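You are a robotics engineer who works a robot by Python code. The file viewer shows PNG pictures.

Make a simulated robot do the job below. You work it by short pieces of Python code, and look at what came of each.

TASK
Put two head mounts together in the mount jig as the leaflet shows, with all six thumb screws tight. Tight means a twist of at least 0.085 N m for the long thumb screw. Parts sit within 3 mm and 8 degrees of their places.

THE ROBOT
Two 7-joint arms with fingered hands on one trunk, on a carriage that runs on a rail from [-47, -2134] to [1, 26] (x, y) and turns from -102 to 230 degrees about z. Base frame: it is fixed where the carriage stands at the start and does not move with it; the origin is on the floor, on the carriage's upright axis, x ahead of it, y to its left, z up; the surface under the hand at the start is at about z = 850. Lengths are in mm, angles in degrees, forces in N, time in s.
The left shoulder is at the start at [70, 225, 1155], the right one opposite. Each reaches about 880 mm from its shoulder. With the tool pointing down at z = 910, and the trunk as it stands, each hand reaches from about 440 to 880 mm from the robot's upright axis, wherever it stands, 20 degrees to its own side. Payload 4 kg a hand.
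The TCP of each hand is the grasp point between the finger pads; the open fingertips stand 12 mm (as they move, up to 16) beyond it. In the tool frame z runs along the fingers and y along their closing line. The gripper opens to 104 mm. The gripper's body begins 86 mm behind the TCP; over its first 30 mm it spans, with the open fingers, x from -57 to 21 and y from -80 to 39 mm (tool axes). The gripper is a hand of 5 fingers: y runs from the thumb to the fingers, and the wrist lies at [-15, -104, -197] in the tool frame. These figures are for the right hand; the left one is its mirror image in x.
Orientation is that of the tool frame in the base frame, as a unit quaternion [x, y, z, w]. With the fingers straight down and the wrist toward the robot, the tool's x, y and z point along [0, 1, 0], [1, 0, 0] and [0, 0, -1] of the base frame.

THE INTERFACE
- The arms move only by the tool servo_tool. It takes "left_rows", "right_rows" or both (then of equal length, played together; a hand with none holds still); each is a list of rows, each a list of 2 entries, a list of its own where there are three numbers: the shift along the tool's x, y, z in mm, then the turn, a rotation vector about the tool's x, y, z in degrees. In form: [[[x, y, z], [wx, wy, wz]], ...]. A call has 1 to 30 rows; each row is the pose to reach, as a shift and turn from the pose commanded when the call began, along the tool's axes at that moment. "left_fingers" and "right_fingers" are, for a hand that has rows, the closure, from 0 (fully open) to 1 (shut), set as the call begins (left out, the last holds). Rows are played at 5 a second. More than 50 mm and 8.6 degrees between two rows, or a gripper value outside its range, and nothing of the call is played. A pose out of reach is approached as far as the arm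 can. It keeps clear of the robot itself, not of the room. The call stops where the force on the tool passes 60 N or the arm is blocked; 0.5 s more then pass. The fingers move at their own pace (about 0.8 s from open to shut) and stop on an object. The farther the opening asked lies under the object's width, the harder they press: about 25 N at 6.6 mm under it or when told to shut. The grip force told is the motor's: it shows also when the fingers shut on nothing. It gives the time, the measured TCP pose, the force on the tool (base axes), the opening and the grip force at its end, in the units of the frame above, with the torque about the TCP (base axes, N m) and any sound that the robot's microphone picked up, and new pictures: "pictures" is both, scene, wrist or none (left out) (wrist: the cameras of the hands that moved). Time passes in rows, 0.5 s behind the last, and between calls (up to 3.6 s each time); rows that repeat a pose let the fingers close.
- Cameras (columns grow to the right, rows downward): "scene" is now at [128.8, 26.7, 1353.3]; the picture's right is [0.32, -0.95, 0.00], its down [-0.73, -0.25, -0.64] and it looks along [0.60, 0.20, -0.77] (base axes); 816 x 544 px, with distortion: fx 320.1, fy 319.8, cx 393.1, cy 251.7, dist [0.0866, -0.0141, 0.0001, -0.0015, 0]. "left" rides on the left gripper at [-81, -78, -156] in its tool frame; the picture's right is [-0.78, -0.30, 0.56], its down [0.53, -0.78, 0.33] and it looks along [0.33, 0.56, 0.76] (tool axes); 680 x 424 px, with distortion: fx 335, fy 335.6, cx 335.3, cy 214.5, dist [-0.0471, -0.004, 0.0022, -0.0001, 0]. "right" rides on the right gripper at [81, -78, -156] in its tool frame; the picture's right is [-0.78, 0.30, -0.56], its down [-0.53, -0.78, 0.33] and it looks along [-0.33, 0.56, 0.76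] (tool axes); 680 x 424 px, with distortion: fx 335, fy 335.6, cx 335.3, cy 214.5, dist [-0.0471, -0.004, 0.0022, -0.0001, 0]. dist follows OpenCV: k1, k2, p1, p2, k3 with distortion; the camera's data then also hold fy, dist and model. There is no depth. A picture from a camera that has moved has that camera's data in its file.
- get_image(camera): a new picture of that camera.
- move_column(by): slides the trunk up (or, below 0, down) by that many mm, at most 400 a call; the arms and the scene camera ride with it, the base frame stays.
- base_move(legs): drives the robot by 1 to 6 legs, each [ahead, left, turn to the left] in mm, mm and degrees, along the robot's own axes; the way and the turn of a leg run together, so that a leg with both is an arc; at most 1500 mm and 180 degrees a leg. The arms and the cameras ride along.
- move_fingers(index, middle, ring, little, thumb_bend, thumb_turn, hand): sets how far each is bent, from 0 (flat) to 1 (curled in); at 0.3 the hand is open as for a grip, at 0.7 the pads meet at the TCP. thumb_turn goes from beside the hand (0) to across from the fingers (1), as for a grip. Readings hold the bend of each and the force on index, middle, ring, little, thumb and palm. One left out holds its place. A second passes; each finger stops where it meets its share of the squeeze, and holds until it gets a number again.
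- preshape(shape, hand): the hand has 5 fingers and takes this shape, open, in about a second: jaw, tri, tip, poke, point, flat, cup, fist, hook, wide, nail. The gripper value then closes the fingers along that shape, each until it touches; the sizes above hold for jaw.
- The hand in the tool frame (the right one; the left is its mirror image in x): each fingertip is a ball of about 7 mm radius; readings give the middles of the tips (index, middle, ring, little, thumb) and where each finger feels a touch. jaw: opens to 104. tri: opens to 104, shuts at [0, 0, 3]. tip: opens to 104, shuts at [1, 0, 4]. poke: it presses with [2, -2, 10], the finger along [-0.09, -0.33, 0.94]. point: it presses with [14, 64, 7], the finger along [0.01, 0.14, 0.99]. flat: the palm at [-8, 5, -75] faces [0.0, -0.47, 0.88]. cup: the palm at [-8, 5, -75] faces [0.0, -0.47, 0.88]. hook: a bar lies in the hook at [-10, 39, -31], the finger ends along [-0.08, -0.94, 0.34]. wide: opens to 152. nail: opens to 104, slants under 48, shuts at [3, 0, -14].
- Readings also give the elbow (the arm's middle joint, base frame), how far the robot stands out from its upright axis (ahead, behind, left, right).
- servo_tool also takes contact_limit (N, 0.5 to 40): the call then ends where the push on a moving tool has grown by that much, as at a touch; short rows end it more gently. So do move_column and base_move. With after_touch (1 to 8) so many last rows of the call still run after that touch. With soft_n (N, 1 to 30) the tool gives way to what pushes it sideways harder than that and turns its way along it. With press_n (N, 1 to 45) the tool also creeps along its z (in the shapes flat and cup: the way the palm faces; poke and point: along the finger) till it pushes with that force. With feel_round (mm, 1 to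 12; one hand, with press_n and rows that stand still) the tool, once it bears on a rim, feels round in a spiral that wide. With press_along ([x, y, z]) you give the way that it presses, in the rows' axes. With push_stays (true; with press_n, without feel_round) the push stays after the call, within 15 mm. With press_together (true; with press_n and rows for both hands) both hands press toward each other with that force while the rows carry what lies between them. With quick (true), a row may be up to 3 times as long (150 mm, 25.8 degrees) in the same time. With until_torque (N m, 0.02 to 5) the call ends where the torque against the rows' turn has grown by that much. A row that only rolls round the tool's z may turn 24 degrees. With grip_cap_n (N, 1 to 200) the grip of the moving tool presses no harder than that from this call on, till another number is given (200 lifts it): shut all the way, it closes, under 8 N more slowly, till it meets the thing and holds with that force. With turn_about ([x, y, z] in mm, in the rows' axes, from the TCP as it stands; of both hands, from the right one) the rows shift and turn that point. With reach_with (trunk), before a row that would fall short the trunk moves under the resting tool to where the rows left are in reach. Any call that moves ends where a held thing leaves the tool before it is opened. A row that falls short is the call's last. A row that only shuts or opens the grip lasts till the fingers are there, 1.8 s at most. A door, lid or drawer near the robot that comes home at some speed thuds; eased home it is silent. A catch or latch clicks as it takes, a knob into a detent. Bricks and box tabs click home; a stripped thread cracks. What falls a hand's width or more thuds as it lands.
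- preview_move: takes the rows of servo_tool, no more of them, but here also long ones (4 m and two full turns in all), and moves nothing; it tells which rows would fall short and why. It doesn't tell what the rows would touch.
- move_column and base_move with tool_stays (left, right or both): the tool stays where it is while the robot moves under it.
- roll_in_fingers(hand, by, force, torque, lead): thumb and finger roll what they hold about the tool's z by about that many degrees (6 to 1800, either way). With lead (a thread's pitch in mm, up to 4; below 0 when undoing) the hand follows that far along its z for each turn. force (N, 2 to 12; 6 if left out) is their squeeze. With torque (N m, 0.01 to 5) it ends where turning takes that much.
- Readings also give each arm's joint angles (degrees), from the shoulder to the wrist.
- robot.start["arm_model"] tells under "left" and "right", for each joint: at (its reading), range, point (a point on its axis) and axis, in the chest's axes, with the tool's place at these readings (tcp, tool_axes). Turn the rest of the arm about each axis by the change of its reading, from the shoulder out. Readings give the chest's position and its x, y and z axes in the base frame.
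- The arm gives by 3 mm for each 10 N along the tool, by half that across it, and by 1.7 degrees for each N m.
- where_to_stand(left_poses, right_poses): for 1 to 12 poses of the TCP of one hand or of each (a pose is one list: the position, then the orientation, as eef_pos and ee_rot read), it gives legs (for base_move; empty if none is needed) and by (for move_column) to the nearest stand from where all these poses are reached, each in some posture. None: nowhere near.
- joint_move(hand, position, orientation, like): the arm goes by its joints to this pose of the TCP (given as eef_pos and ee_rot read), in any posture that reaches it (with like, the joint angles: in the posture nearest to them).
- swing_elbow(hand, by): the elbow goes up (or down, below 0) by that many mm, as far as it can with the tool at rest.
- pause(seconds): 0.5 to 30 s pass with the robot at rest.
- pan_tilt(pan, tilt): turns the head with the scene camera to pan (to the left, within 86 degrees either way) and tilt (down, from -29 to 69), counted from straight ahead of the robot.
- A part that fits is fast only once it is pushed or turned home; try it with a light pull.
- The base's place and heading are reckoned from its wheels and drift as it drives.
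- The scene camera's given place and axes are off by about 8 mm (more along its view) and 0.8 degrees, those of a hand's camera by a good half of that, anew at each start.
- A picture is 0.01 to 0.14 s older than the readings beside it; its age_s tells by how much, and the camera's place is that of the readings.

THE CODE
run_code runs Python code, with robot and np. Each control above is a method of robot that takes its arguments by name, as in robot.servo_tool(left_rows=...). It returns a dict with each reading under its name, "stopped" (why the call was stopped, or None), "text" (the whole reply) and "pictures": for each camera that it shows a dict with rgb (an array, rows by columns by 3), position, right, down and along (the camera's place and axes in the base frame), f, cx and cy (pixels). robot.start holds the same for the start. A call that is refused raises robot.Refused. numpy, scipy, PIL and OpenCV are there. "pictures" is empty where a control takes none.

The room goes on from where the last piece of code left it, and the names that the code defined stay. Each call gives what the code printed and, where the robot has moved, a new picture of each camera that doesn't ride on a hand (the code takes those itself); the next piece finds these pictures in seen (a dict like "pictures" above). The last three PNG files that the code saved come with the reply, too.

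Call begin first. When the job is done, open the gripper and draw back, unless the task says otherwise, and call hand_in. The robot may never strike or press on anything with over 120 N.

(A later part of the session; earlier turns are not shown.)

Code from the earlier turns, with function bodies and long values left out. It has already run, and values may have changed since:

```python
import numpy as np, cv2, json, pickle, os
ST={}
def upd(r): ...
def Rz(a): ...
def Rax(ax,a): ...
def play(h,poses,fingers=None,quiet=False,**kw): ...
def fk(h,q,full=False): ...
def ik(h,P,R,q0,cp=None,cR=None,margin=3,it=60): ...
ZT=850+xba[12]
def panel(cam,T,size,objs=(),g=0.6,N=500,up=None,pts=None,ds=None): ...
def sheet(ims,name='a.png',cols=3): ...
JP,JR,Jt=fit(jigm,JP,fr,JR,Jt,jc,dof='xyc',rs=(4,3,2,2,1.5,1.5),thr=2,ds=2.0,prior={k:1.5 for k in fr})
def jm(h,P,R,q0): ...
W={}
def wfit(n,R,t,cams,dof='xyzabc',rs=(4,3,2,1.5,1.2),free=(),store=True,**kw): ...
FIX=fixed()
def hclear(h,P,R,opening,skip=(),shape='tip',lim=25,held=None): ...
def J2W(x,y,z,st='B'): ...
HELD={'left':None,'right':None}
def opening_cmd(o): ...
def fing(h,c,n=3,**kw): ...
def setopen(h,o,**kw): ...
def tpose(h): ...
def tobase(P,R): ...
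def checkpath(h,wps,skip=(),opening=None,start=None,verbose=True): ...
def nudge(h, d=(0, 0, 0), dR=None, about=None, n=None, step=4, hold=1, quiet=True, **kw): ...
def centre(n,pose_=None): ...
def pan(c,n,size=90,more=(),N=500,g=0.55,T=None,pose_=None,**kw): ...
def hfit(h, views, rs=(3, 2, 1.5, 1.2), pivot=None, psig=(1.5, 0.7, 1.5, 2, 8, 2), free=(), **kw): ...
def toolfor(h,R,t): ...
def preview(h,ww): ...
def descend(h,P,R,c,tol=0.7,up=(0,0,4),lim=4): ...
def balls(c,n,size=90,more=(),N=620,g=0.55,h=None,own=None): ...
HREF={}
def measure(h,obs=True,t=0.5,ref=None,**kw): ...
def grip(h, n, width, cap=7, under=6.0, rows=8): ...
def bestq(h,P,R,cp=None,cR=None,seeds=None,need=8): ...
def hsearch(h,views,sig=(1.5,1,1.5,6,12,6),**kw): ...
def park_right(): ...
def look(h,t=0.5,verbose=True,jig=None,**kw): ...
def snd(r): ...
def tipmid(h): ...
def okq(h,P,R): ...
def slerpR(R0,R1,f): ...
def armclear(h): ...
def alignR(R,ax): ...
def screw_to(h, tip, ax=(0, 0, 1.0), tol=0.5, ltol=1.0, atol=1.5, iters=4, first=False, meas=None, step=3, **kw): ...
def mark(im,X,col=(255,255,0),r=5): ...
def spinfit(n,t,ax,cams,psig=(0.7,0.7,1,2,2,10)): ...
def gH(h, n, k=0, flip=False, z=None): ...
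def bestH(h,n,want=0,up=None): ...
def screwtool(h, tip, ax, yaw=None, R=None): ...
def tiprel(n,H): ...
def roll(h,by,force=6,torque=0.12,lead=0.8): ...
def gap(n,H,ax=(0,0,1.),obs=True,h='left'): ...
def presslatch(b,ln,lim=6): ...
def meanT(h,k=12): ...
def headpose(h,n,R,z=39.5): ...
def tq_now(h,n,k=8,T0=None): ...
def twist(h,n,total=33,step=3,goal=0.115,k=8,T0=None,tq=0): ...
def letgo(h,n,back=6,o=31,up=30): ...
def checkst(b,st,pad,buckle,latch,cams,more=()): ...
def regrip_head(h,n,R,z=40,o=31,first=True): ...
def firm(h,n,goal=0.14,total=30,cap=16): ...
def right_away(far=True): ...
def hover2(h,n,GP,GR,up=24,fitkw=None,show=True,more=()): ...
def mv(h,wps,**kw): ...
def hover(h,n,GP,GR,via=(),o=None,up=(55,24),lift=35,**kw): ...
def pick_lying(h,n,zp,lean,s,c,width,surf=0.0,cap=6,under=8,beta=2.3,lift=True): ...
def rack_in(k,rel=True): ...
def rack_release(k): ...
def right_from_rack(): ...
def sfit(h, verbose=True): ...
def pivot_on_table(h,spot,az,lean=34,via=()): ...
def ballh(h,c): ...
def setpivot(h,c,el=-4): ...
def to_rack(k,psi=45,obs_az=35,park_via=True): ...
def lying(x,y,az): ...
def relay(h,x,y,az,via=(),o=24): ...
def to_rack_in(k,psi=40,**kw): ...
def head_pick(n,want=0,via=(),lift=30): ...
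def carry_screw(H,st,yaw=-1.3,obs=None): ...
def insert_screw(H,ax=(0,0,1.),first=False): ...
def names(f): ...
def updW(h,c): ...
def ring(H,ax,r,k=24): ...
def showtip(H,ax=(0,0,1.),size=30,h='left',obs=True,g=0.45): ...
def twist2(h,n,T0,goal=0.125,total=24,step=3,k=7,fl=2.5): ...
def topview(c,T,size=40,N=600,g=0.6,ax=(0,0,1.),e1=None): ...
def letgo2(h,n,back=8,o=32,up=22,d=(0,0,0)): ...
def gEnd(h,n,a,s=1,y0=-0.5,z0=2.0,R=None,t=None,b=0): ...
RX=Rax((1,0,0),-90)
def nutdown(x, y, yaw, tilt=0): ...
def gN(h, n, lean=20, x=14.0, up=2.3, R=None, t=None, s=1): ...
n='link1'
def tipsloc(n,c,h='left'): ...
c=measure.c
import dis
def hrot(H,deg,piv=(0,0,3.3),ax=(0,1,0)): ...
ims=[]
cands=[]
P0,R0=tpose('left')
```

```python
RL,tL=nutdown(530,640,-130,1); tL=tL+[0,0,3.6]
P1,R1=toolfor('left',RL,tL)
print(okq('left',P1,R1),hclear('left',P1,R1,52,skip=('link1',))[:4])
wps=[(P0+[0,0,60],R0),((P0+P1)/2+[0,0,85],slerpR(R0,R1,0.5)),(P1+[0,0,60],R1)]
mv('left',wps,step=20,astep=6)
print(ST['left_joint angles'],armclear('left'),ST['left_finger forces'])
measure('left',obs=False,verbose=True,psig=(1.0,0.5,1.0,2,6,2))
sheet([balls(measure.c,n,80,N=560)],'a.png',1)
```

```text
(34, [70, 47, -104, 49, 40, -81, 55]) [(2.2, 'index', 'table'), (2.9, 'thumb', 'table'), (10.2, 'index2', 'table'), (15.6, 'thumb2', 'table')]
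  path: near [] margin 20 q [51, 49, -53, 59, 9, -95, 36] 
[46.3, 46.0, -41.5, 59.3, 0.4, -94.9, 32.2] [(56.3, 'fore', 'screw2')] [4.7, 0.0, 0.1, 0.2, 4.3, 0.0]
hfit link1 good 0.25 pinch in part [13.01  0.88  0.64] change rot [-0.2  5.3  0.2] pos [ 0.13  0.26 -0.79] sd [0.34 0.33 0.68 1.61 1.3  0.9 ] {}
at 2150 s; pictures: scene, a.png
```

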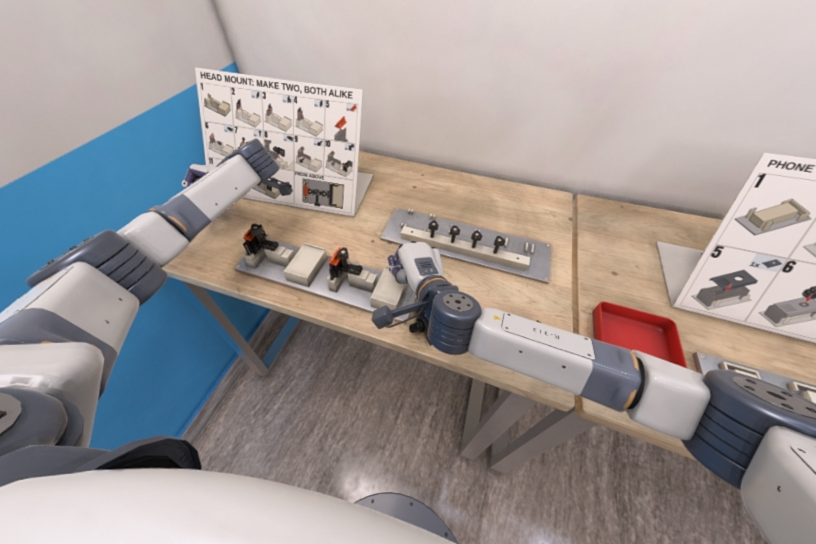

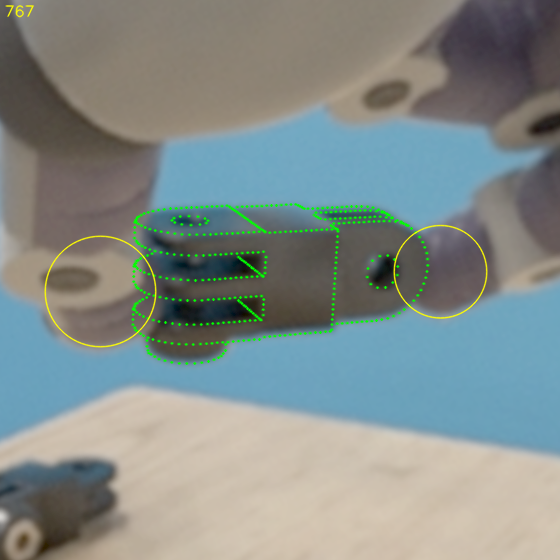

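```python
HREF['left']=HELD['left']
r=robot.swing_elbow(hand='left',by=40); upd(r); print(r['stopped'],ST['left_joint angles'],armclear('left'))
P1,R1=toolfor('left',RL,tL)
mv('left',[(P1+[0,0,30],R1)],step=8); print(ST['left_joint angles'],armclear('left'))
mv('left',[(P1+[0,0,10],R1)],step=6); print(ST['left_joint angles'],armclear('left'))
measure('left',obs=False,verbose=True,psig=(1.0,0.5,1.0,2,6,2)); print(W[n], measure.c['nloc'])
print(hclear('left',*tpose('left'),42,skip=('link1',),lim=50)[:6])
sheet([balls(measure.c,n,80,N=560),cv2.resize(measure.c['rgb'],(898,560))[:,169:729]],'a.png',2)
```

```text
None [56.3, 51.0, -64.3, 59.3, 15.9, -93.7, 40.9] []
  path: near [] margin 23 q [54, 51, -63, 58, 19, -89, 45] 
[53.2, 51.0, -61.8, 57.7, 17.8, -88.6, 44.3] [(46.5, 'fore', 'screw2'), (56.5, 'fore', 'latch2')]
  path: near [(10.2, 'held', 'table'), (11.8, 'index', 'table'), (11.8, 'thumb', 'table')] margin 27 q [52, 49, -63, 55, 18, -87, 46] 
[52.2, 49.0, -62.0, 54.4, 17.1, -86.5, 45.3] [(28.7, 'fore', 'screw2'), (38.1, 'fore', 'latch2'), (46.9, 'fore', 'base1')]
hfit link1 good 0.21 pinch in part [13.13  0.81  0.29] change rot [-0.5  0.6 -0.4] pos [-0.29  0.12 -0.2 ] sd [0.34 0.37 0.68 1.6  1.28 0.89] {}
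(array([[-0.645, -0.015,  0.764],
       [-0.764,  0.002, -0.645],
       [ 0.008, -1.   , -0.012]]), array([540.195, 649.411, 872.139])) 43
[(11.6, 'index', 'table'), (11.8, 'thumb', 'table'), (20.4, 'index2', 'table'), (26.1, 'thumb2', 'table'), (34.2, 'wrist', 'screw2'), (34.6, 'wrist', 'latch2')]
at 2155 s; pictures: scene, a.png
```

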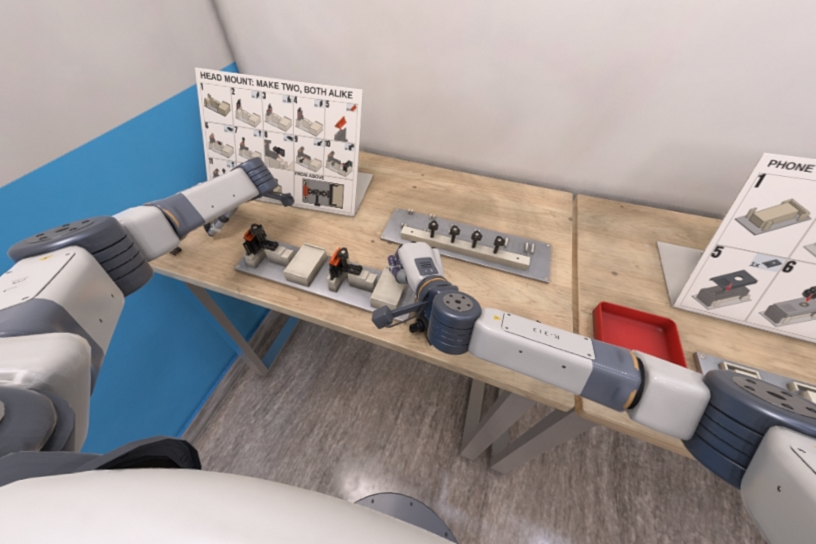

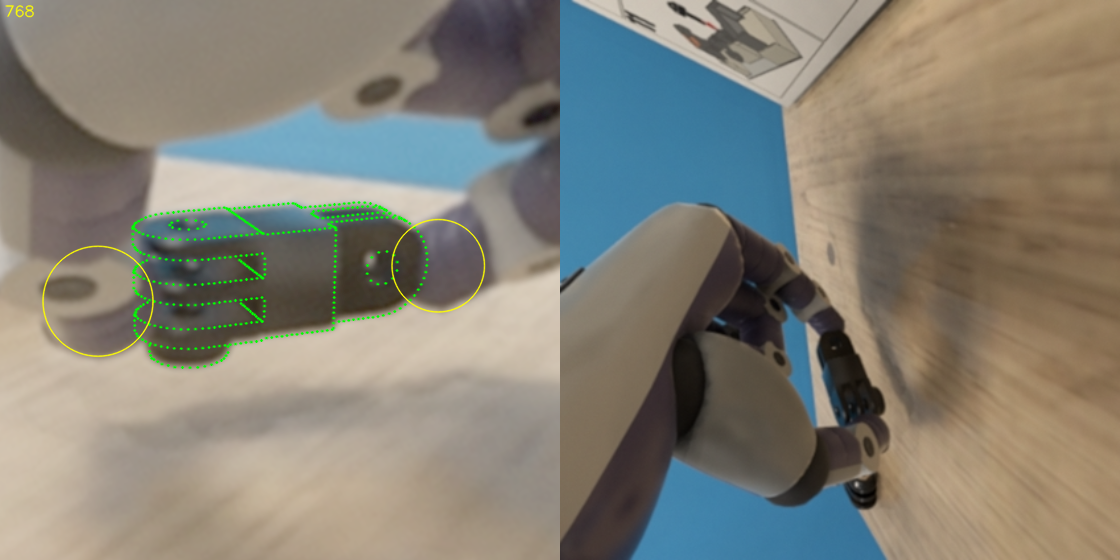

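```python
r=nudge('left',(0,0,-13),step=0.8,contact_limit=1.2,hold=0); print(r['stopped'])
measure('left',obs=False,verbose=True,psig=(1.0,0.5,1.0,2,6,2)); print(W[n][1]-[0,0,ZT], ST['left_mean force'])
im1=balls(measure.c,n,80,N=500)
if r['stopped']:
    for o in (42,46,54):
        r=fing('left',opening_cmd(o),3); snd(r)
    HELD['left']=None
    c=look('left',verbose=False)
    im2=pan(c,n,80,N=500)
    nudge('left',(0,0,35),step=6)
    c2=look('left',verbose=False)
    sheet([im1,im2,pan(c2,n,80,N=500)],'a.png',3)
```

```text
t=2158.7 stop=stopped in row 17 (left hand): the force on the tool changed by as much as was asked | left p=[534.0, 636.5, 861.7] F=[0.0, -0.3, 0.5] T=[0.01, 0.01, 0.03] open=37.3 grip=4.9 ff=[4.5, 0.0, 0.1, 0.0, 3.9, 0.1]
stopped in row 17 (left hand): the force on the tool changed by as much as was asked; the commanded pose now lies on the row's line, as far along as the tool got
hfit link1 good 0.21 pinch in part [13.1   1.75  0.68] change rot [0.4 0.4 1. ] pos [ 0.64  0.09 -0.59] sd [0.36 0.35 0.7  1.65 1.31 0.92] {}
[540.617 648.074  10.877] [0.18, 0.09, 0.71]
at 2165 s; pictures: scene, a.png
```

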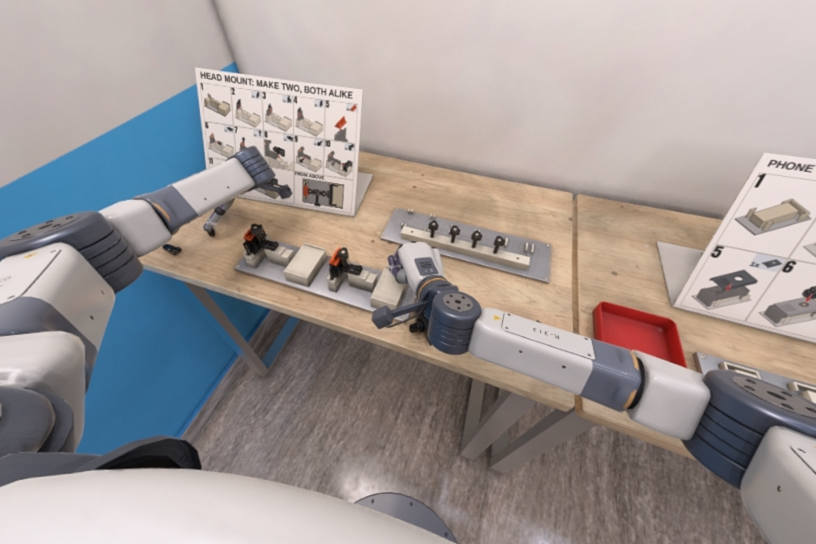

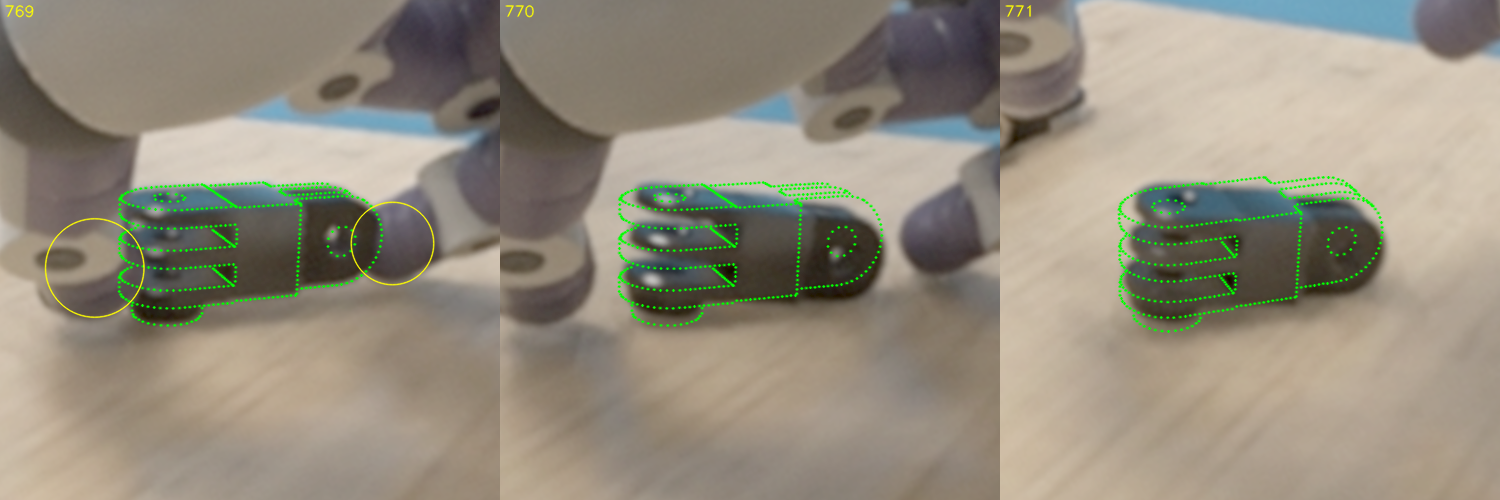

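```python
R,t=nutdown(530.8,639,-130,9.5)
wfit('link1',R,t,[c,c2],psig=(2,2,0.5,2,2,3),rs=(3,2,1.5,1.2))
im0=pan(c2,'link1',80,N=460)
n='link2'
GP,GR=gEnd('left',n,45,-1)
P0,R0=tpose('left')
wps=[(P0+[0,0,45],R0),((P0+GP)/2+[0,0,85],slerpR(R0,GR,0.5)),(GP+[0,0,70],GR)]
checkpath('left',wps)
mv('left',wps,step=25,astep=7); print(ST['left_joint angles'])
setopen('left',58)
hover2('left',n,GP,GR,30)
print(W[n])
```

```text
link1 fit n=471 good=0.36 rms=0.15 t=[541.31 649.03 858.01] eul=[ -90.   -10.3 -132.4] sd=[0.22 0.38 0.18 0.54 0.58 0.89]
  path: near [] margin 6 q [71, 100, -109, 96, 2, -27, 166] 
  path: near [] margin 6 q [71, 100, -109, 96, 2, -27, 166] 
[46.5, 99.5, -88.0, 96.4, -0.6, -27.1, 173.7]
loc 772 left n 536 d [ 0.46 -0.6   0.82  0.   -0.02 -0.02] sd 0.12 tcp [447.96 679.1  931.79]
  path: near [] margin 1 q [98, 98, -138, 92, -4, -27, 171] 
loc 773 left n 538 d [ 0.8   1.01  0.86 -0.03  0.05 -0.02] sd 0.1 tcp [447.95 681.63 891.63]
link2 fit n=470 good=0.15 rms=0.14 t=[452.61 693.67 858.45] eul=[  0.4  -0.  -99. ] sd=[0.17 0.21 0.3  1.39 1.2  0.77]
[95.3, 97.1, -136.2, 91.7, -5.8, -27.4, 173.6]
(array([[-0.157,  0.988, -0.006],
       [-0.988, -0.157,  0.002],
       [ 0.001,  0.007,  1.   ]]), array([452.606, 693.671, 858.447]))
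at 2174 s; pictures: scene, a.png
```

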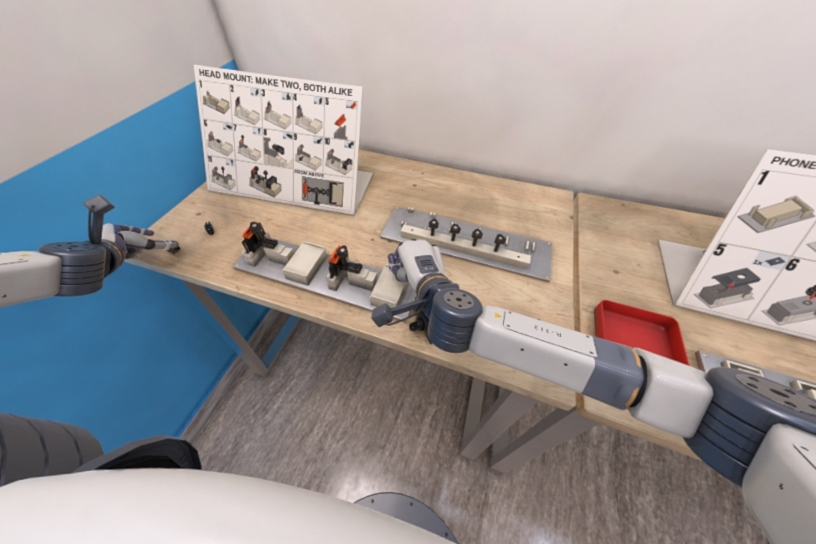

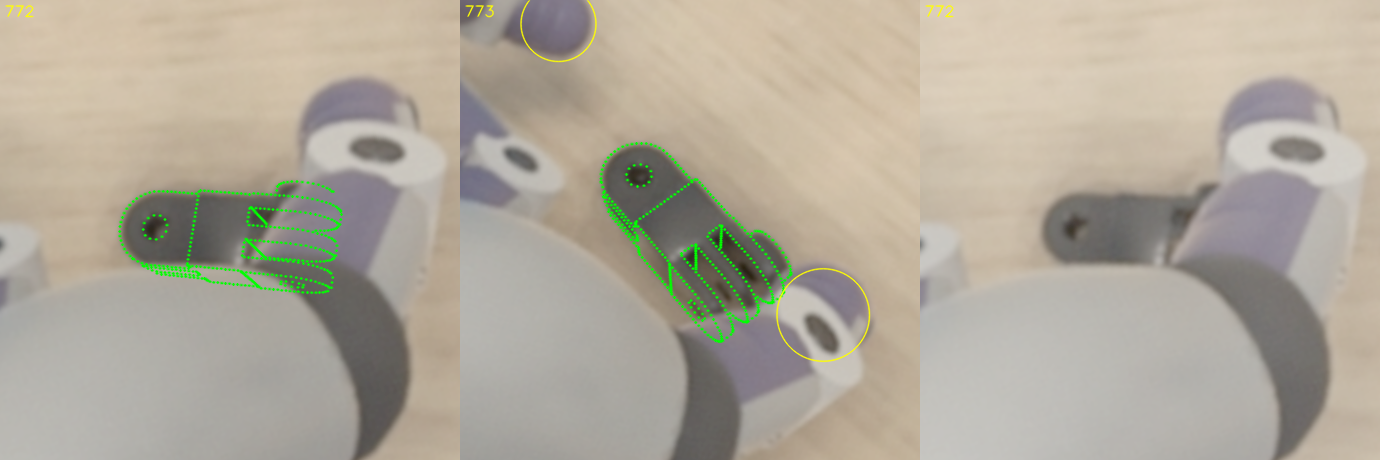

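```python
def reposture(h,Pn,R,qb,n=9):
    P,R0=tpose(h); Pn=np.array(Pn,float)
    k=max(2,int(np.linalg.norm(Pn-P)/22)+1)
    play(h,[tobase(P+(Pn-P)*f,slerpR(R0,R,f)) for f in np.linspace(0,1,k+1)[1:]])
    qa=np.array(ST[h+'_joint angles']); print(qa)
    for f in np.linspace(0,1,n): print('   ',(fk(h,qa+(np.array(qb)-qa)*f)[0]+np.array(ST['chest position'])).round(0) if np.shape(fk(h,qa)[0])==(3,) else (fk(h,qa+(np.array(qb)-qa)*f)[1]+np.array(ST['chest position'])).round(0),end='')
    print()
Pn=np.array([448,680,1080.]); print(bestq('left',Pn,GR)[:4])
reposture('left',Pn,GR,[-21,50,40,100,35,-55,90])
```

```text
[(38, [110, 15, 109, 105, -41, -64, -47]), (36, [74, 111, -86, 105, 45, -37, 120]), (36, [59, 111, -77, 105, 43, -33, 127]), (36, [73, 111, -86, 105, 45, -36, 120])]
t=2176.3 stop=None | left p=[446.1, 679.0, 1077.8] F=[0.0, 0.6, 0.2] T=[0.01, -0.02, -0.03] open=56.7 grip=0.1 ff=[0.0, 0.0, 0.0, 0.1, 0.0, 0.1]
[ 83.6 110.6 -92.9 105.3  45.2 -39.2 116.1]
    [ 447.  679. 1079.]    [ 511.  640. 1118.]    [ 566.  586. 1136.]    [ 605.  537. 1139.]    [ 625.  506. 1131.]    [ 627.  504. 1113.]    [ 607.  535. 1084.]    [ 558.  595. 1045.]    [ 471.  672. 1003.]
at 2176 s; pictures: scene
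```

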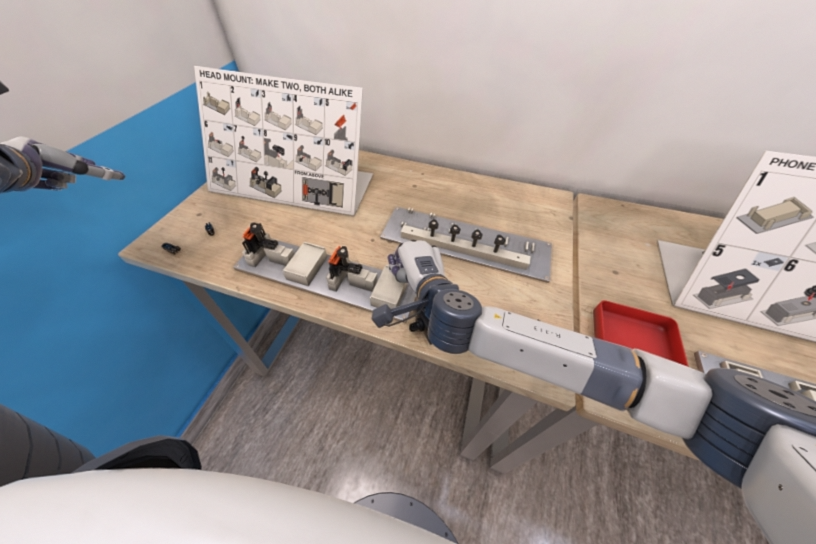

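```python
def jcheck(h,Pn,R,q0):
    o=ik(h,*tobase(np.array(Pn,float),R),np.array(q0,float)); qb=np.array(o[0]); print('ik',qb.round(0),o[1:])
    qa=np.array(ST[h+'_joint angles']); cp=np.array(ST['chest position'])
    for f in np.linspace(0,1,9):
        a=fk(h,qa+(qb-qa)*f); p,Rr=(a[0],a[1]) if np.shape(a[0])==(3,) else (a[1],a[0])
        print('   ',(p+cp).round(0),hclear(h,p+cp,Rr,58,lim=90)[:1])
    return qb
qb=jcheck('left',Pn,GR,[-21,45,45,100,35,-65,90])
```

```text
ik [-14.  49.  50. 105.  37. -70.  75.] (np.float64(2.1268859807002749e-13), np.float64(3.417598588349968e-14), 38.96230906017732)
    [ 447.  679. 1079.] []
    [ 512.  637. 1130.] []
    [ 566.  583. 1161.] []
    [ 602.  533. 1178.] []
    [ 619.  505. 1184.] []
    [ 616.  508. 1178.] []
    [ 592.  544. 1158.] []
    [ 539.  606. 1123.] []
    [ 448.  680. 1080.] []
at 2176 s; pictures: none, as the robot has not moved
```

```python
jm('left',Pn,GR,qb)
W[n]=(W[n][0],np.r_[W[n][1][:2],857.95])
hover('left',n,GP,GR,o=58,lift=0,up=(55,28))
def endpick(n):
    setopen('left',52)
    GP,GR=gEnd('left',n,45,-1,y0=0.3,z0=4.0)
    c=look('left',verbose=False)
    descend('left',GP,GR,c)
    c=look('left',verbose=False); tipsloc(n,c)
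    r=nudge('left',(0,0,-4),step=0.7,contact_limit=1.5,hold=0)
    c=look('left',verbose=False); tipsloc(n,c)
    R,t=W[n]; m=R.T@(c['tp']+c['tR']@tipmid('left')-t)
    nudge('left',R@np.array([0,np.clip(-0.2-m[1],-2,2) if abs(m[1]+0.2)>0.6 else 0,0.5]),n=2)
    c=look('left',verbose=False); tipsloc(n,c)
    grip('left',n,42.7,cap=5,under=7)
    tipsloc(n,measure.c)
    nudge('left',(0,0,12),step=4)
    measure('left',obs=False,verbose=True,psig=(1.0,0.5,1.0,2,5,2))
    sheet([balls(measure.c,n,80,N=560)],'a.png',1); print(ST['left_finger forces'])
endpick(n)
```

```text
jm [-12.  48.  50. 105.  36. -71.  73.] 0.0 39
t=2180.9 stop=None | left p=[448.2, 680.0, 1079.6] F=[-0.3, -0.1, -0.2] T=[0.04, -0.02, -0.01] open=56.7 grip=0.0 ff=[0.0, 0.1, 0.0, 0.0, 0.0, 0.0]
[-19.2, 52.4, 50.3, 104.8, 39.3, -67.5, 78.4]
  path: near [] margin 39 q [-11, 32, 44, 95, 28, -52, 64] 
loc 774 left n 540 d [ 0.94  0.33 -0.55  0.02  0.01  0.02] sd 0.12 tcp [447.26 679.31 918.45]
  path: near [] margin 48 q [-17, 37, 38, 92, 28, -44, 73] 
loc 775 left n 552 d [0.61 0.57 1.18 0.06 0.03 0.02] sd 0.1 tcp [447.87 679.99 889.97]
link2 fit n=465 good=0.19 rms=0.15 t=[452.79 693.94 857.97] eul=[  0.6   0.1 -98.9] sd=[0.17 0.2  0.29 1.34 1.15 0.68]
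[-18.1, 38.0, 36.7, 91.7, 28.2, -42.5, 75.0]
   servo 777 n 530 err [-0.87 -0.34 -4.05] 0.38
   servo 778 n 535 err [ 0.02 -0.08 -0.87] 0.16
   servo 779 n 549 err [0.12 0.33 0.87] 0.42
   servo 780 n 537 err [ 0.02  0.23 -0.07] 0.18
   tips in part [[-20.0, 0.3, 3.8], [48.1, -0.8, 4.0]] heights [np.float64(11.2), np.float64(11.4)] F [-0.09, 0.32, -0.2]
t=2196.6 stop=stopped in row 6 (left hand): the force on the tool changed by as much as was asked | left p=[446.6, 682.4, 861.5] F=[0.2, 0.5, 0.7] T=[-0.01, -0.03, -0.01] open=52.1 grip=0.1 ff=[0.0, 0.1, 0.0, 0.0, 1.2, 0.0]
   tips in part [[-20.6, -0.2, 1.3], [47.5, -1.3, 1.6]] heights [np.float64(8.8), np.float64(9.0)] F [0.14, -0.42, 1.32]
   tips in part [[-20.2, -1.1, 1.7], [47.9, -2.2, 2.0]] heights [np.float64(9.2), np.float64(9.4)] F [0.32, 0.06, 1.08]
t=2200.8 stop=None | left p=[444.4, 682.4, 861.4] F=[-0.2, -0.4, 0.3] T=[-0.01, -0.03, -0.01] open=35.5 grip=2.5 ff=[3.7, 0.1, 0.0, 0.1, 3.6, 0.0]
   mean F [-0.16, -0.21, 0.25]
   tips [-0.2, 25.1, 4.2] [-0.5, -28.4, 3.0] ['left_touch: [[-1.0, 20.3, 5.0], -, -, -, [-0.3, -21.8, 5.3]]']
   tips in part [[-11.5, -1.2, 1.3], [42.0, -1.7, 2.3]] heights [np.float64(8.8), np.float64(9.7)] F [-0.16, -0.21, 0.25]
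hfit link2 good 0.22 pinch in part [13.45 -2.74  1.68] change rot [-0.1 -0.1  0.9] pos [-0.68 -0.17  0.51] sd [0.31 0.32 0.68 1.46 1.81 0.83] {}
[4.2, 0.1, 0.1, 0.0, 4.1, 0.0]
at 2202 s; pictures: scene, a.png
```

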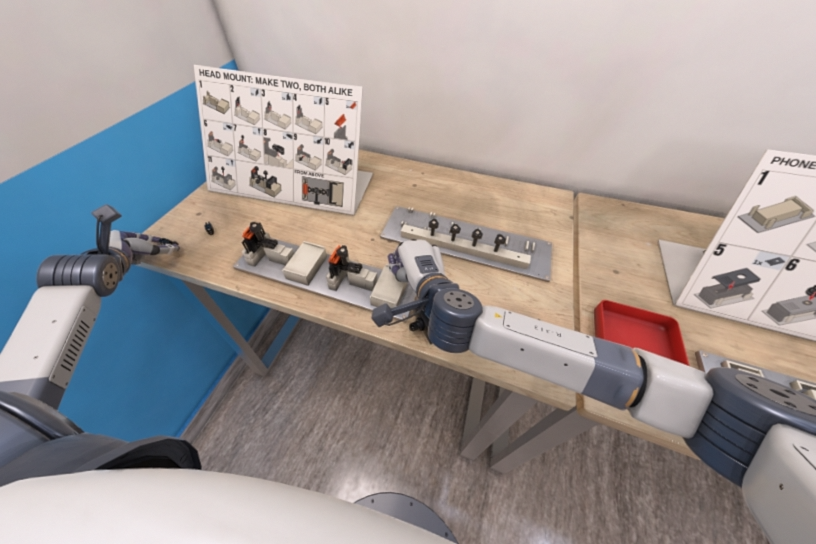

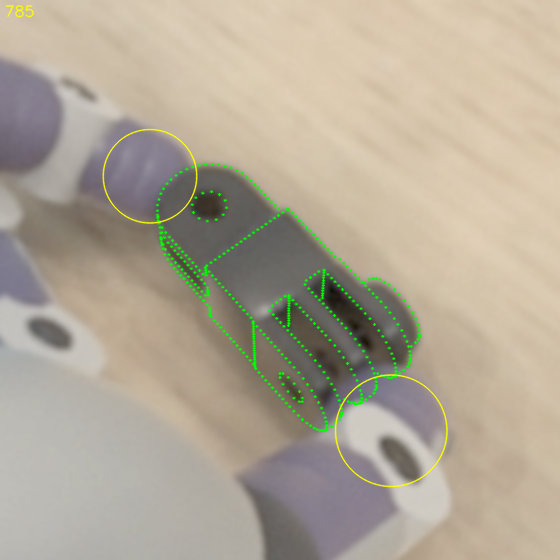

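```python
HREF['left']=HELD['left']
P0,R0=tpose('left')
for (x,y,psi) in ((480,700,-130),(490,720,-132),(470,690,-125),(520,720,-135)):
    RL,tL=nutdown(x,y,psi,3); tL=tL+[0,0,3.3]
    P1,R1=toolfor('left',RL,tL)
    wps=[(P0+[0,0,60],R0),((P0+P1)/2+[0,0,85],slerpR(R0,R1,0.5)),(P1+[0,0,45],R1),(P1+[0,0,10],R1)]
    print(x,y,psi,okq('left',P1,R1),hclear('left',P1,R1,52,skip=('link2',),lim=45)[:8])
    checkpath('left',wps); print(preview('left',wps)[1][:30])
print(FIX['table'] if False else '', [np.round(p.V.max(0),0) for p in FIX['table'][0]] if hasattr(FIX['table'][0][0],'V') else '')
```

```text
480 700 -130 (40, [70, 61, -102, 60, 40, -75, 56]) [(5.0, 'index', 'table'), (6.3, 'thumb', 'table'), (14.1, 'index2', 'table'), (21.0, 'thumb2', 'table'), (28.0, 'thumb3', 'link1'), (30.2, 'index3', 'table'), (30.8, 'thumb2', 'link1'), (35.6, 'cam', 'jig')]
  path: near [(10.7, 'held', 'table')] margin 26 q [38, 55, -39, 61, 10, -85, 37] 
every row is in reach
left fin
490 720 -132 (44, [70, 59, -101, 54, 40, -71, 52]) [(5.0, 'index', 'table'), (6.3, 'thumb', 'table'), (14.1, 'index2', 'table'), (21.0, 'thumb2', 'table'), (30.2, 'index3', 'table'), (32.1, 'thumb3', 'link1'), (34.5, 'thumb2', 'link1'), (35.7, 'mid', 'table')]
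  path: near [(10.7, 'held', 'table')] margin 31 q [39, 53, -37, 56, 8, -80, 33] 
every row is in reach
left fin
470 690 -125 (35, [70, 60, -102, 60, 42, -80, 59]) [(5.0, 'index', 'table'), (6.3, 'thumb', 'table'), (14.1, 'index2', 'table'), (21.0, 'thumb2', 'table'), (29.1, 'thumb3', 'link1'), (30.2, 'index3', 'table'), (32.7, 'thumb2', 'link1'), (35.7, 'mid', 'table')]
  path: near [(10.7, 'held', 'table')] margin 22 q [40, 55, -43, 61, 13, -89, 42] 
every row is in reach
left fin
520 720 -135 (45, [70, 55, -101, 47, 41, -67, 48]) [(5.0, 'index', 'table'), (6.3, 'thumb', 'table'), (14.1, 'index2', 'table'), (21.0, 'thumb2', 'table'), (25.1, 'thumb2', 'link1'), (25.3, 'thumb3', 'link1'), (30.2, 'index3', 'table'), (32.0, 'thumb', 'link1')]
  path: near [(10.7, 'held', 'table')] margin 35 q [44, 49, -38, 49, 5, -75, 29] 
every row is in reach
left fin
 [array([1300.,  330.,    0.])]
at 2202 s; pictures: scene
```

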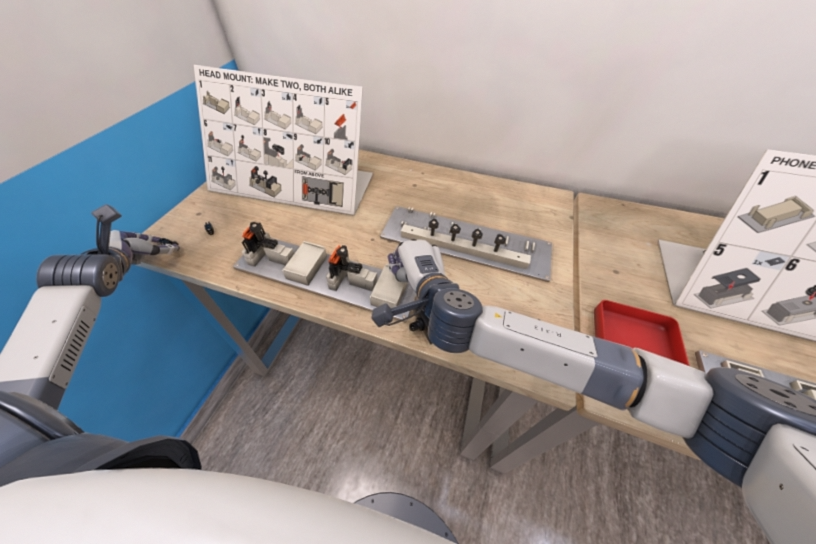

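```python
RL,tL=nutdown(480,700,-128,5); tL=tL+[0,0,2.0]
P1,R1=toolfor('left',RL,tL)
wps=[(P0+[0,0,60],R0),((P0+P1)/2+[0,0,85],slerpR(R0,R1,0.5)),(P1+[0,0,50],R1)]
mv('left',wps,step=20,astep=6)
print(ST['left_joint angles'],armclear('left'),ST['left_finger forces'])
measure('left',obs=False,verbose=True,psig=(1.0,0.5,1.0,2,6,2)); HREF['left']=HELD['left']
P1,R1=toolfor('left',RL,tL)
mv('left',[(P1+[0,0,10],R1)],step=8); print(ST['left_joint angles'],armclear('left'))
measure('left',obs=False,verbose=True,psig=(1.0,0.5,1.0,2,6,2)); print(W[n])
sheet([balls(measure.c,n,80,N=560)],'a.png',2)
```

```text
path: near [] margin 25 q [42, 57, -40, 63, 13, -90, 34] 
[39.4, 54.3, -33.2, 61.4, 8.2, -89.9, 30.6] [] [4.1, 0.0, 0.0, 0.1, 4.0, 0.0]
hfit link2 good 0.25 pinch in part [13.58 -2.64  1.32] change rot [0.5 0.7 2.1] pos [-0.19  0.12 -0.31] sd [0.32 0.36 0.68 1.53 1.38 0.86] {}
  path: near [(10.2, 'held', 'table')] margin 26 q [37, 52, -34, 58, 7, -86, 36] 
[37.7, 51.5, -33.3, 57.3, 6.1, -85.8, 35.3] [(57.7, 'fore', 'screw2')]
hfit link2 good 0.23 pinch in part [13.62 -3.02  1.07] change rot [-0.6 -1.  -1. ] pos [-0.44  0.03  0.08] sd [0.31 0.36 0.67 1.45 1.37 0.8 ] {}
(array([[-0.61 , -0.023,  0.792],
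       [-0.789, -0.068, -0.61 ],
       [ 0.068, -0.997,  0.023]]), array([489.867, 708.9  , 871.647]))
at 2211 s; pictures: scene, a.png
```

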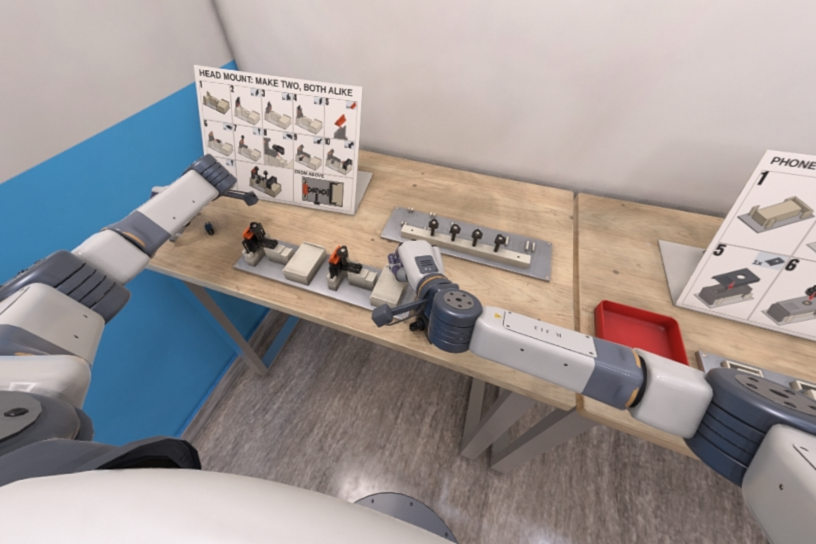

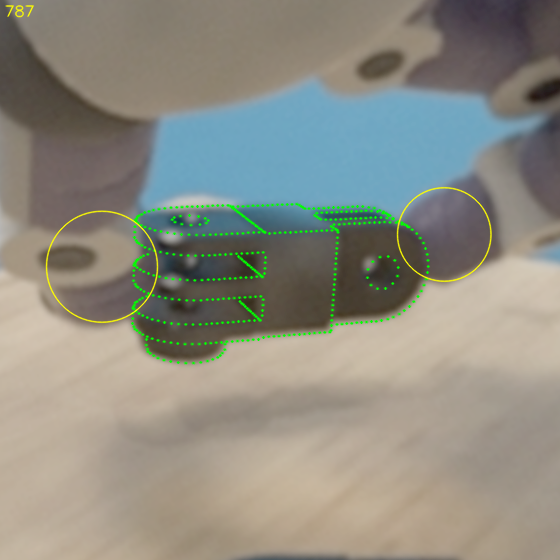

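```python
r=nudge('left',(0,0,-14),step=0.8,contact_limit=1.2,hold=0); print(r['stopped'])
measure('left',obs=False,verbose=True,psig=(1.0,0.5,1.0,2,6,2)); print(W[n][1]-[0,0,ZT], ST['left_mean force'])
im1=balls(measure.c,n,80,N=500)
if r['stopped']:
    for o in (42,46,54):
        r=fing('left',opening_cmd(o),3); snd(r)
    HELD['left']=None
    c=look('left',verbose=False)
    nudge('left',(0,0,35),step=6)
    c2=look('left',verbose=False)
    ce=W[n][1]+W[n][0][:,0]*13.85
    R,t=nutdown(ce[0],ce[1],-128,10)
    wfit(n,R,t,[c,c2],psig=(2,2,0.5,2,2,3),rs=(3,2,1.5,1.2))
    sheet([im1,pan(c,n,80,N=500),pan(c2,n,80,N=500)],'a.png',3)
```

```text
t=2215.2 stop=stopped in row 18 (left hand): the force on the tool changed by as much as was asked | left p=[484.3, 698.5, 865.5] F=[0.8, -0.1, 1.0] T=[0.02, 0.03, 0.02] open=38.8 grip=5.4 ff=[4.7, 0.0, 0.0, 0.0, 4.4, 0.1]
stopped in row 18 (left hand): the force on the tool changed by as much as was asked; the commanded pose now lies on the row's line, as far along as the tool got
hfit link2 good 0.23 pinch in part [13.69 -2.66  1.06] change rot [-0.7  0.6 -0.6] pos [-0.2   0.11 -0.18] sd [0.32 0.37 0.68 1.47 1.43 0.87] {}
[489.517 709.147   9.9  ] [0.47, -0.26, 1.19]
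link2 fit n=448 good=0.35 rms=0.16 t=[490.32 709.24 858.14] eul=[ -90.   -10.3 -129. ] sd=[0.25 0.39 0.21 0.66 0.68 0.95]
at 2221 s; pictures: scene, a.png
```

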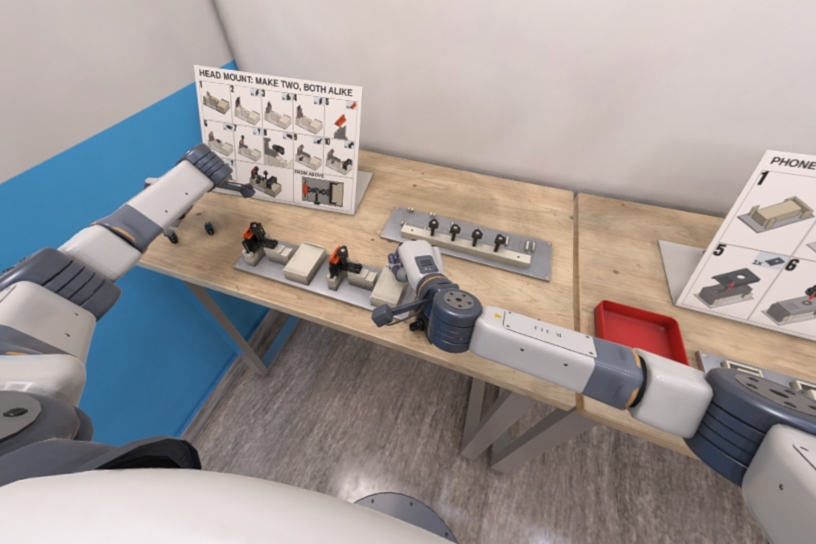

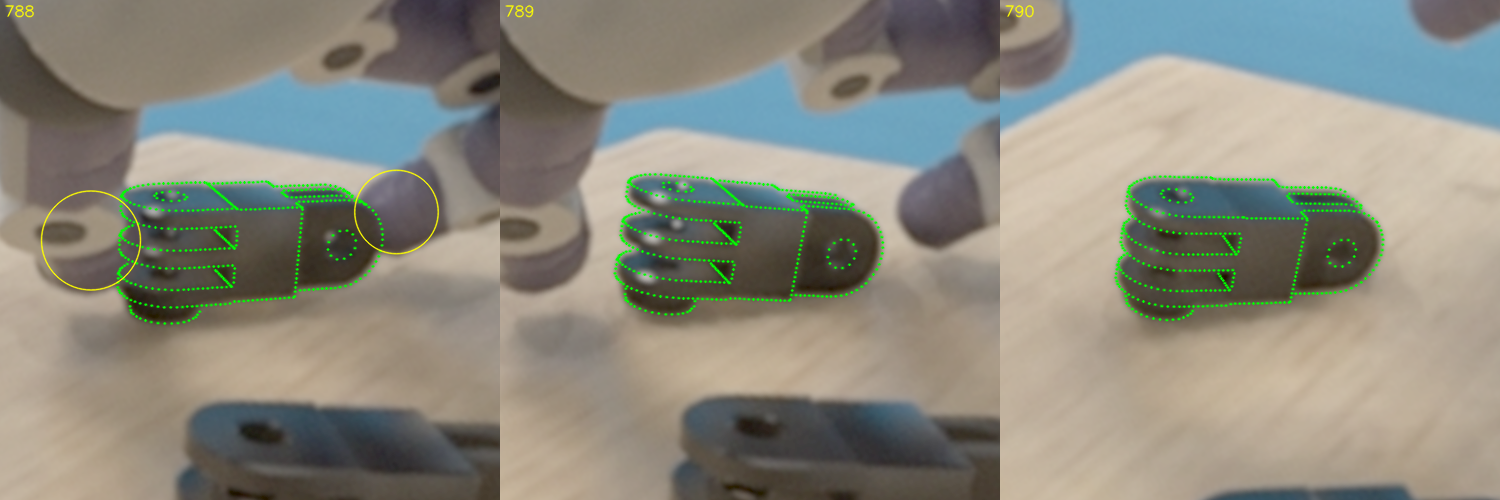

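```python
GP,GR=gN('left',n,lean=21,up=2.8)
print(okq('left',GP,GR),hclear('left',GP,GR,26,skip=(n,))[:4])
P0,R0=tpose('left')
wps=[(P0+[0,0,30],R0),((P0+GP)/2+[0,0,65],slerpR(R0,GR,0.5)),(GP+[0,0,60],GR)]
checkpath('left',wps); print(preview('left',wps)[1][:200])
mv('left',wps,step=25,astep=7); print(ST['left_joint angles'])
setopen('left',28)
hover2('left',n,GP,GR,26)
print(W[n])
```

```text
(37, [27, 64, -13, 39, 100, -68, -93]) [(4.0, 'thumb', 'table'), (5.5, 'index', 'table'), (18.7, 'index2', 'table')]
  path: near [] margin 23 q [25, 70, -14, 47, 104, -70, -86] 
every row is in reach
left fingertips at the last pose, as now bent (base frame): [[509.0, 678.0, 922.0], [479.0, 702.0, 974.0], [485.0, 715.0, 985.0], [491.0, 723.0, 994.0], [455.0, 721.0, 923.0]]
  path: near [] margin 23 q [25, 70, -14, 47, 104, -70, -86] 
[26.1, 70.2, -14.0, 46.2, 103.5, -70.4, -86.1]
loc 791 left n 806 d [0.26 0.56 0.45 0.07 0.01 0.  ] sd 0.07 tcp [482.24 698.2  926.1 ]
  path: near [] margin 40 q [27, 66, -12, 42, 100, -70, -90] 
loc 792 left n 665 d [ 0.8   0.78  1.72  0.16 -0.04 -0.02] sd 0.07 tcp [482.61 695.84 891.87]
link2 fit n=446 good=0.33 rms=0.18 t=[489.78 709.3  858.1 ] eul=[ -89.9  -10.2 -129.7] sd=[0.25 0.17 0.28 0.64 0.67 0.4 ]
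[25.7, 67.1, -14.0, 43.1, 102.6, -68.5, -89.2]
(array([[-0.629, -0.111,  0.77 ],
       [-0.757, -0.138, -0.638],
       [ 0.177, -0.984,  0.002]]), array([489.784, 709.296, 858.104]))
at 2230 s; pictures: scene, a.png
```

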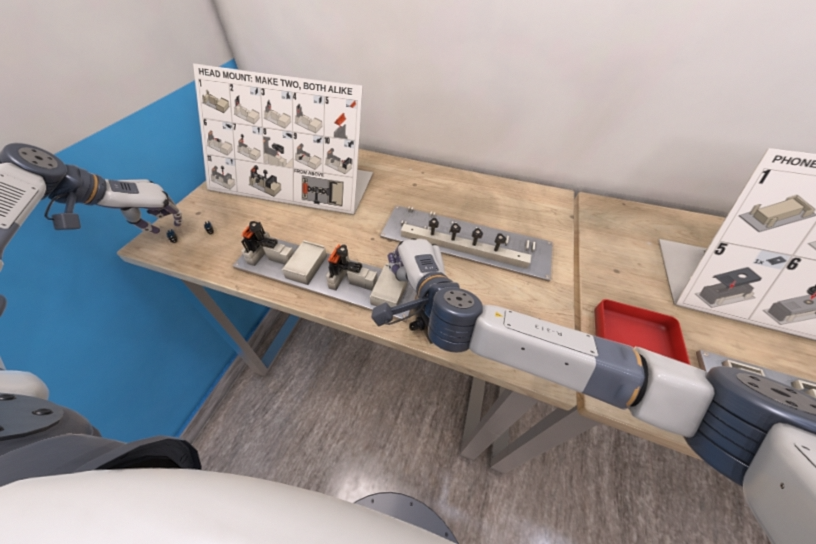

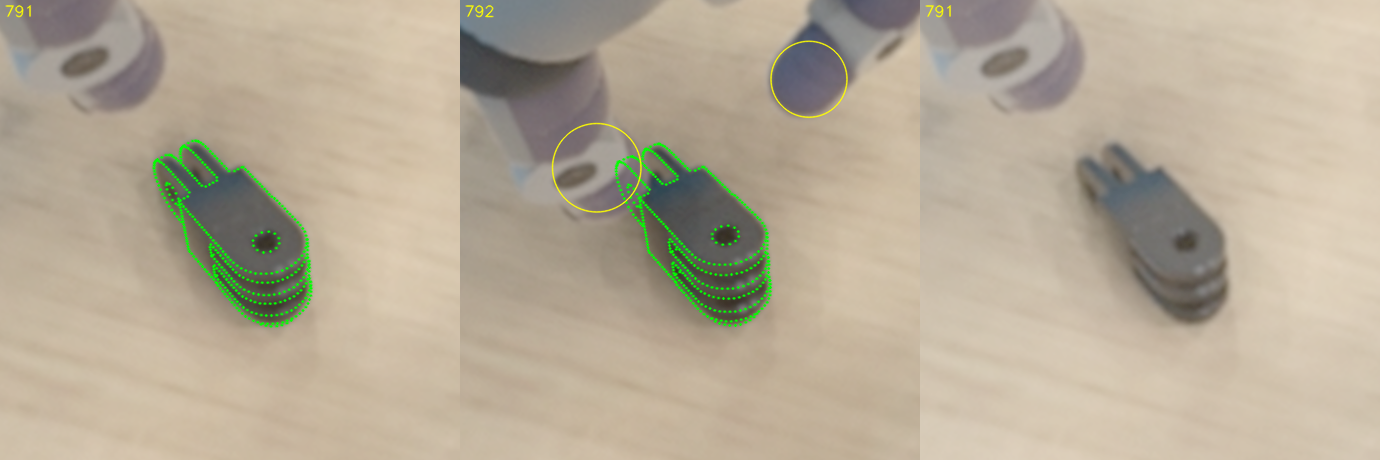

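```python
def bodypick(n):
    setopen('left',24)
    GP,GR=gN('left',n,lean=21,x=14.3,up=2.6)
    c=look('left',verbose=False)
    descend('left',GP,GR,c,tol=0.7)
    c=look('left',verbose=False); tipsloc(n,c)
    grip('left',n,15,cap=9,under=6)
    tipsloc(n,measure.c)
    nudge('left',(0,0,15),step=4)
    measure('left',obs=False,verbose=True,psig=(1.0,0.4,1.0,1,5,1)); HREF['left']=HELD['left']
    sheet([balls(measure.c,n,70,N=560)],'a.png',1); print(ST['left_finger forces'])
bodypick(n)
```

```text
servo 794 n 559 err [-0.3  -1.84 -4.13] 0.25
   servo 795 n 534 err [0.35 0.82 0.68] 0.25
   servo 796 n 549 err [-0.16 -0.45 -0.4 ] 0.52
   tips in part [[13.7, -2.3, 18.4], [14.6, -3.5, -20.0]] heights [np.float64(12.3), np.float64(13.6)] F [0.1, -0.21, 0.19]
t=2239.1 stop=None | left p=[480.7, 699.9, 866.9] F=[1.3, 0.5, -0.6] T=[0.0, -0.05, 0.02] open=14.8 grip=8.6 ff=[7.2, 0.0, 0.0, 0.0, 7.1, 0.0]
   mean F [-0.09, -0.03, -0.03]
   tips [-0.6, 11.5, 3.0] [0.3, -14.5, 2.2] ['left_touch: [[-0.5, 7.6, 2.7], -, -, -, [0.3, -8.5, 2.1]]']
   tips in part [[14.2, -3.6, 11.6], [13.7, -4.8, -14.4]] heights [np.float64(13.7), np.float64(14.7)] F [-0.09, -0.03, -0.03]
hfit link2 good 0.19 pinch in part [13.63 -3.79  0.18] change rot [-0.   1.   0.6] pos [ 0.02 -0.11  0.19] sd [0.35 0.29 0.61 0.88 0.95 0.68] {}
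[7.3, 0.0, 0.0, 0.1, 7.2, 0.0]
at 2241 s; pictures: scene, a.png
```

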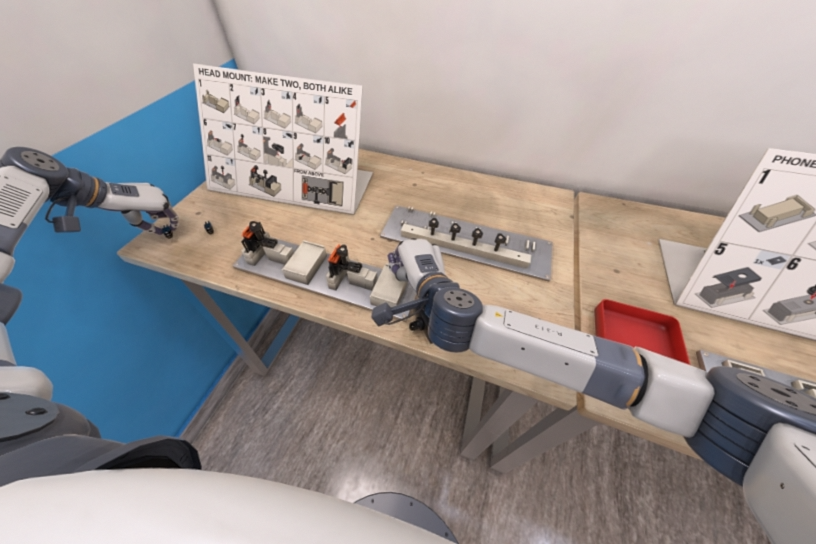

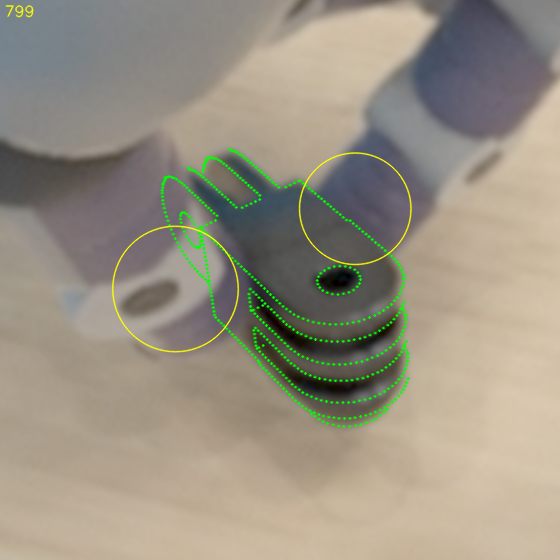

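```python
park_right()
RL=JR@RX
def L2(st,x=45.5,y=0,z=61.5,yaw=0): return Rz(yaw)@RL,J2W(x,y,z,st)
P1,R1=toolfor('left',*L2('B',66,0,76))
print(okq('left',P1,R1),hclear('left',P1,R1,15,skip=(n,),lim=40)[:6])
P0,R0=tpose('left')
wps=[(np.r_[P0[:2],960],R0),(np.array([490,560,1030.]),slerpR(R0,R1,0.4)),(np.array([490,330,1040.]),slerpR(R0,R1,0.9)),(P1+[0,0,70],R1),(P1+[0,0,15],R1)]
checkpath('left',wps); print(preview('left',wps)[1][:200])
```

```text
path: near [] margin 7 q [77, 87, -61, 124, 64, -71, 49] 
(21, [84, 43, -108, 123, 35, -89, 82]) [(18.7, 'thumb', 'jig'), (19.5, 'index', 'jig'), (24.2, 'index', 'link4'), (24.3, 'thumb', 'link4'), (30.6, 'little', 'screw1'), (31.0, 'ring', 'screw1')]
  path: near [] margin 14 q [73, 45, -93, 124, 32, -96, 74] 
every row is in reach
left fingertips at the last pose, as now bent (base frame): [[501.0, 189.0, 944.0], [486.0, 176.0, 1005.0], [484.0, 190.0, 1017.0], [483.0, 200.0, 1026.0], [475.0, 189.0, 945.0]]
at 2246 s; pictures: scene
```

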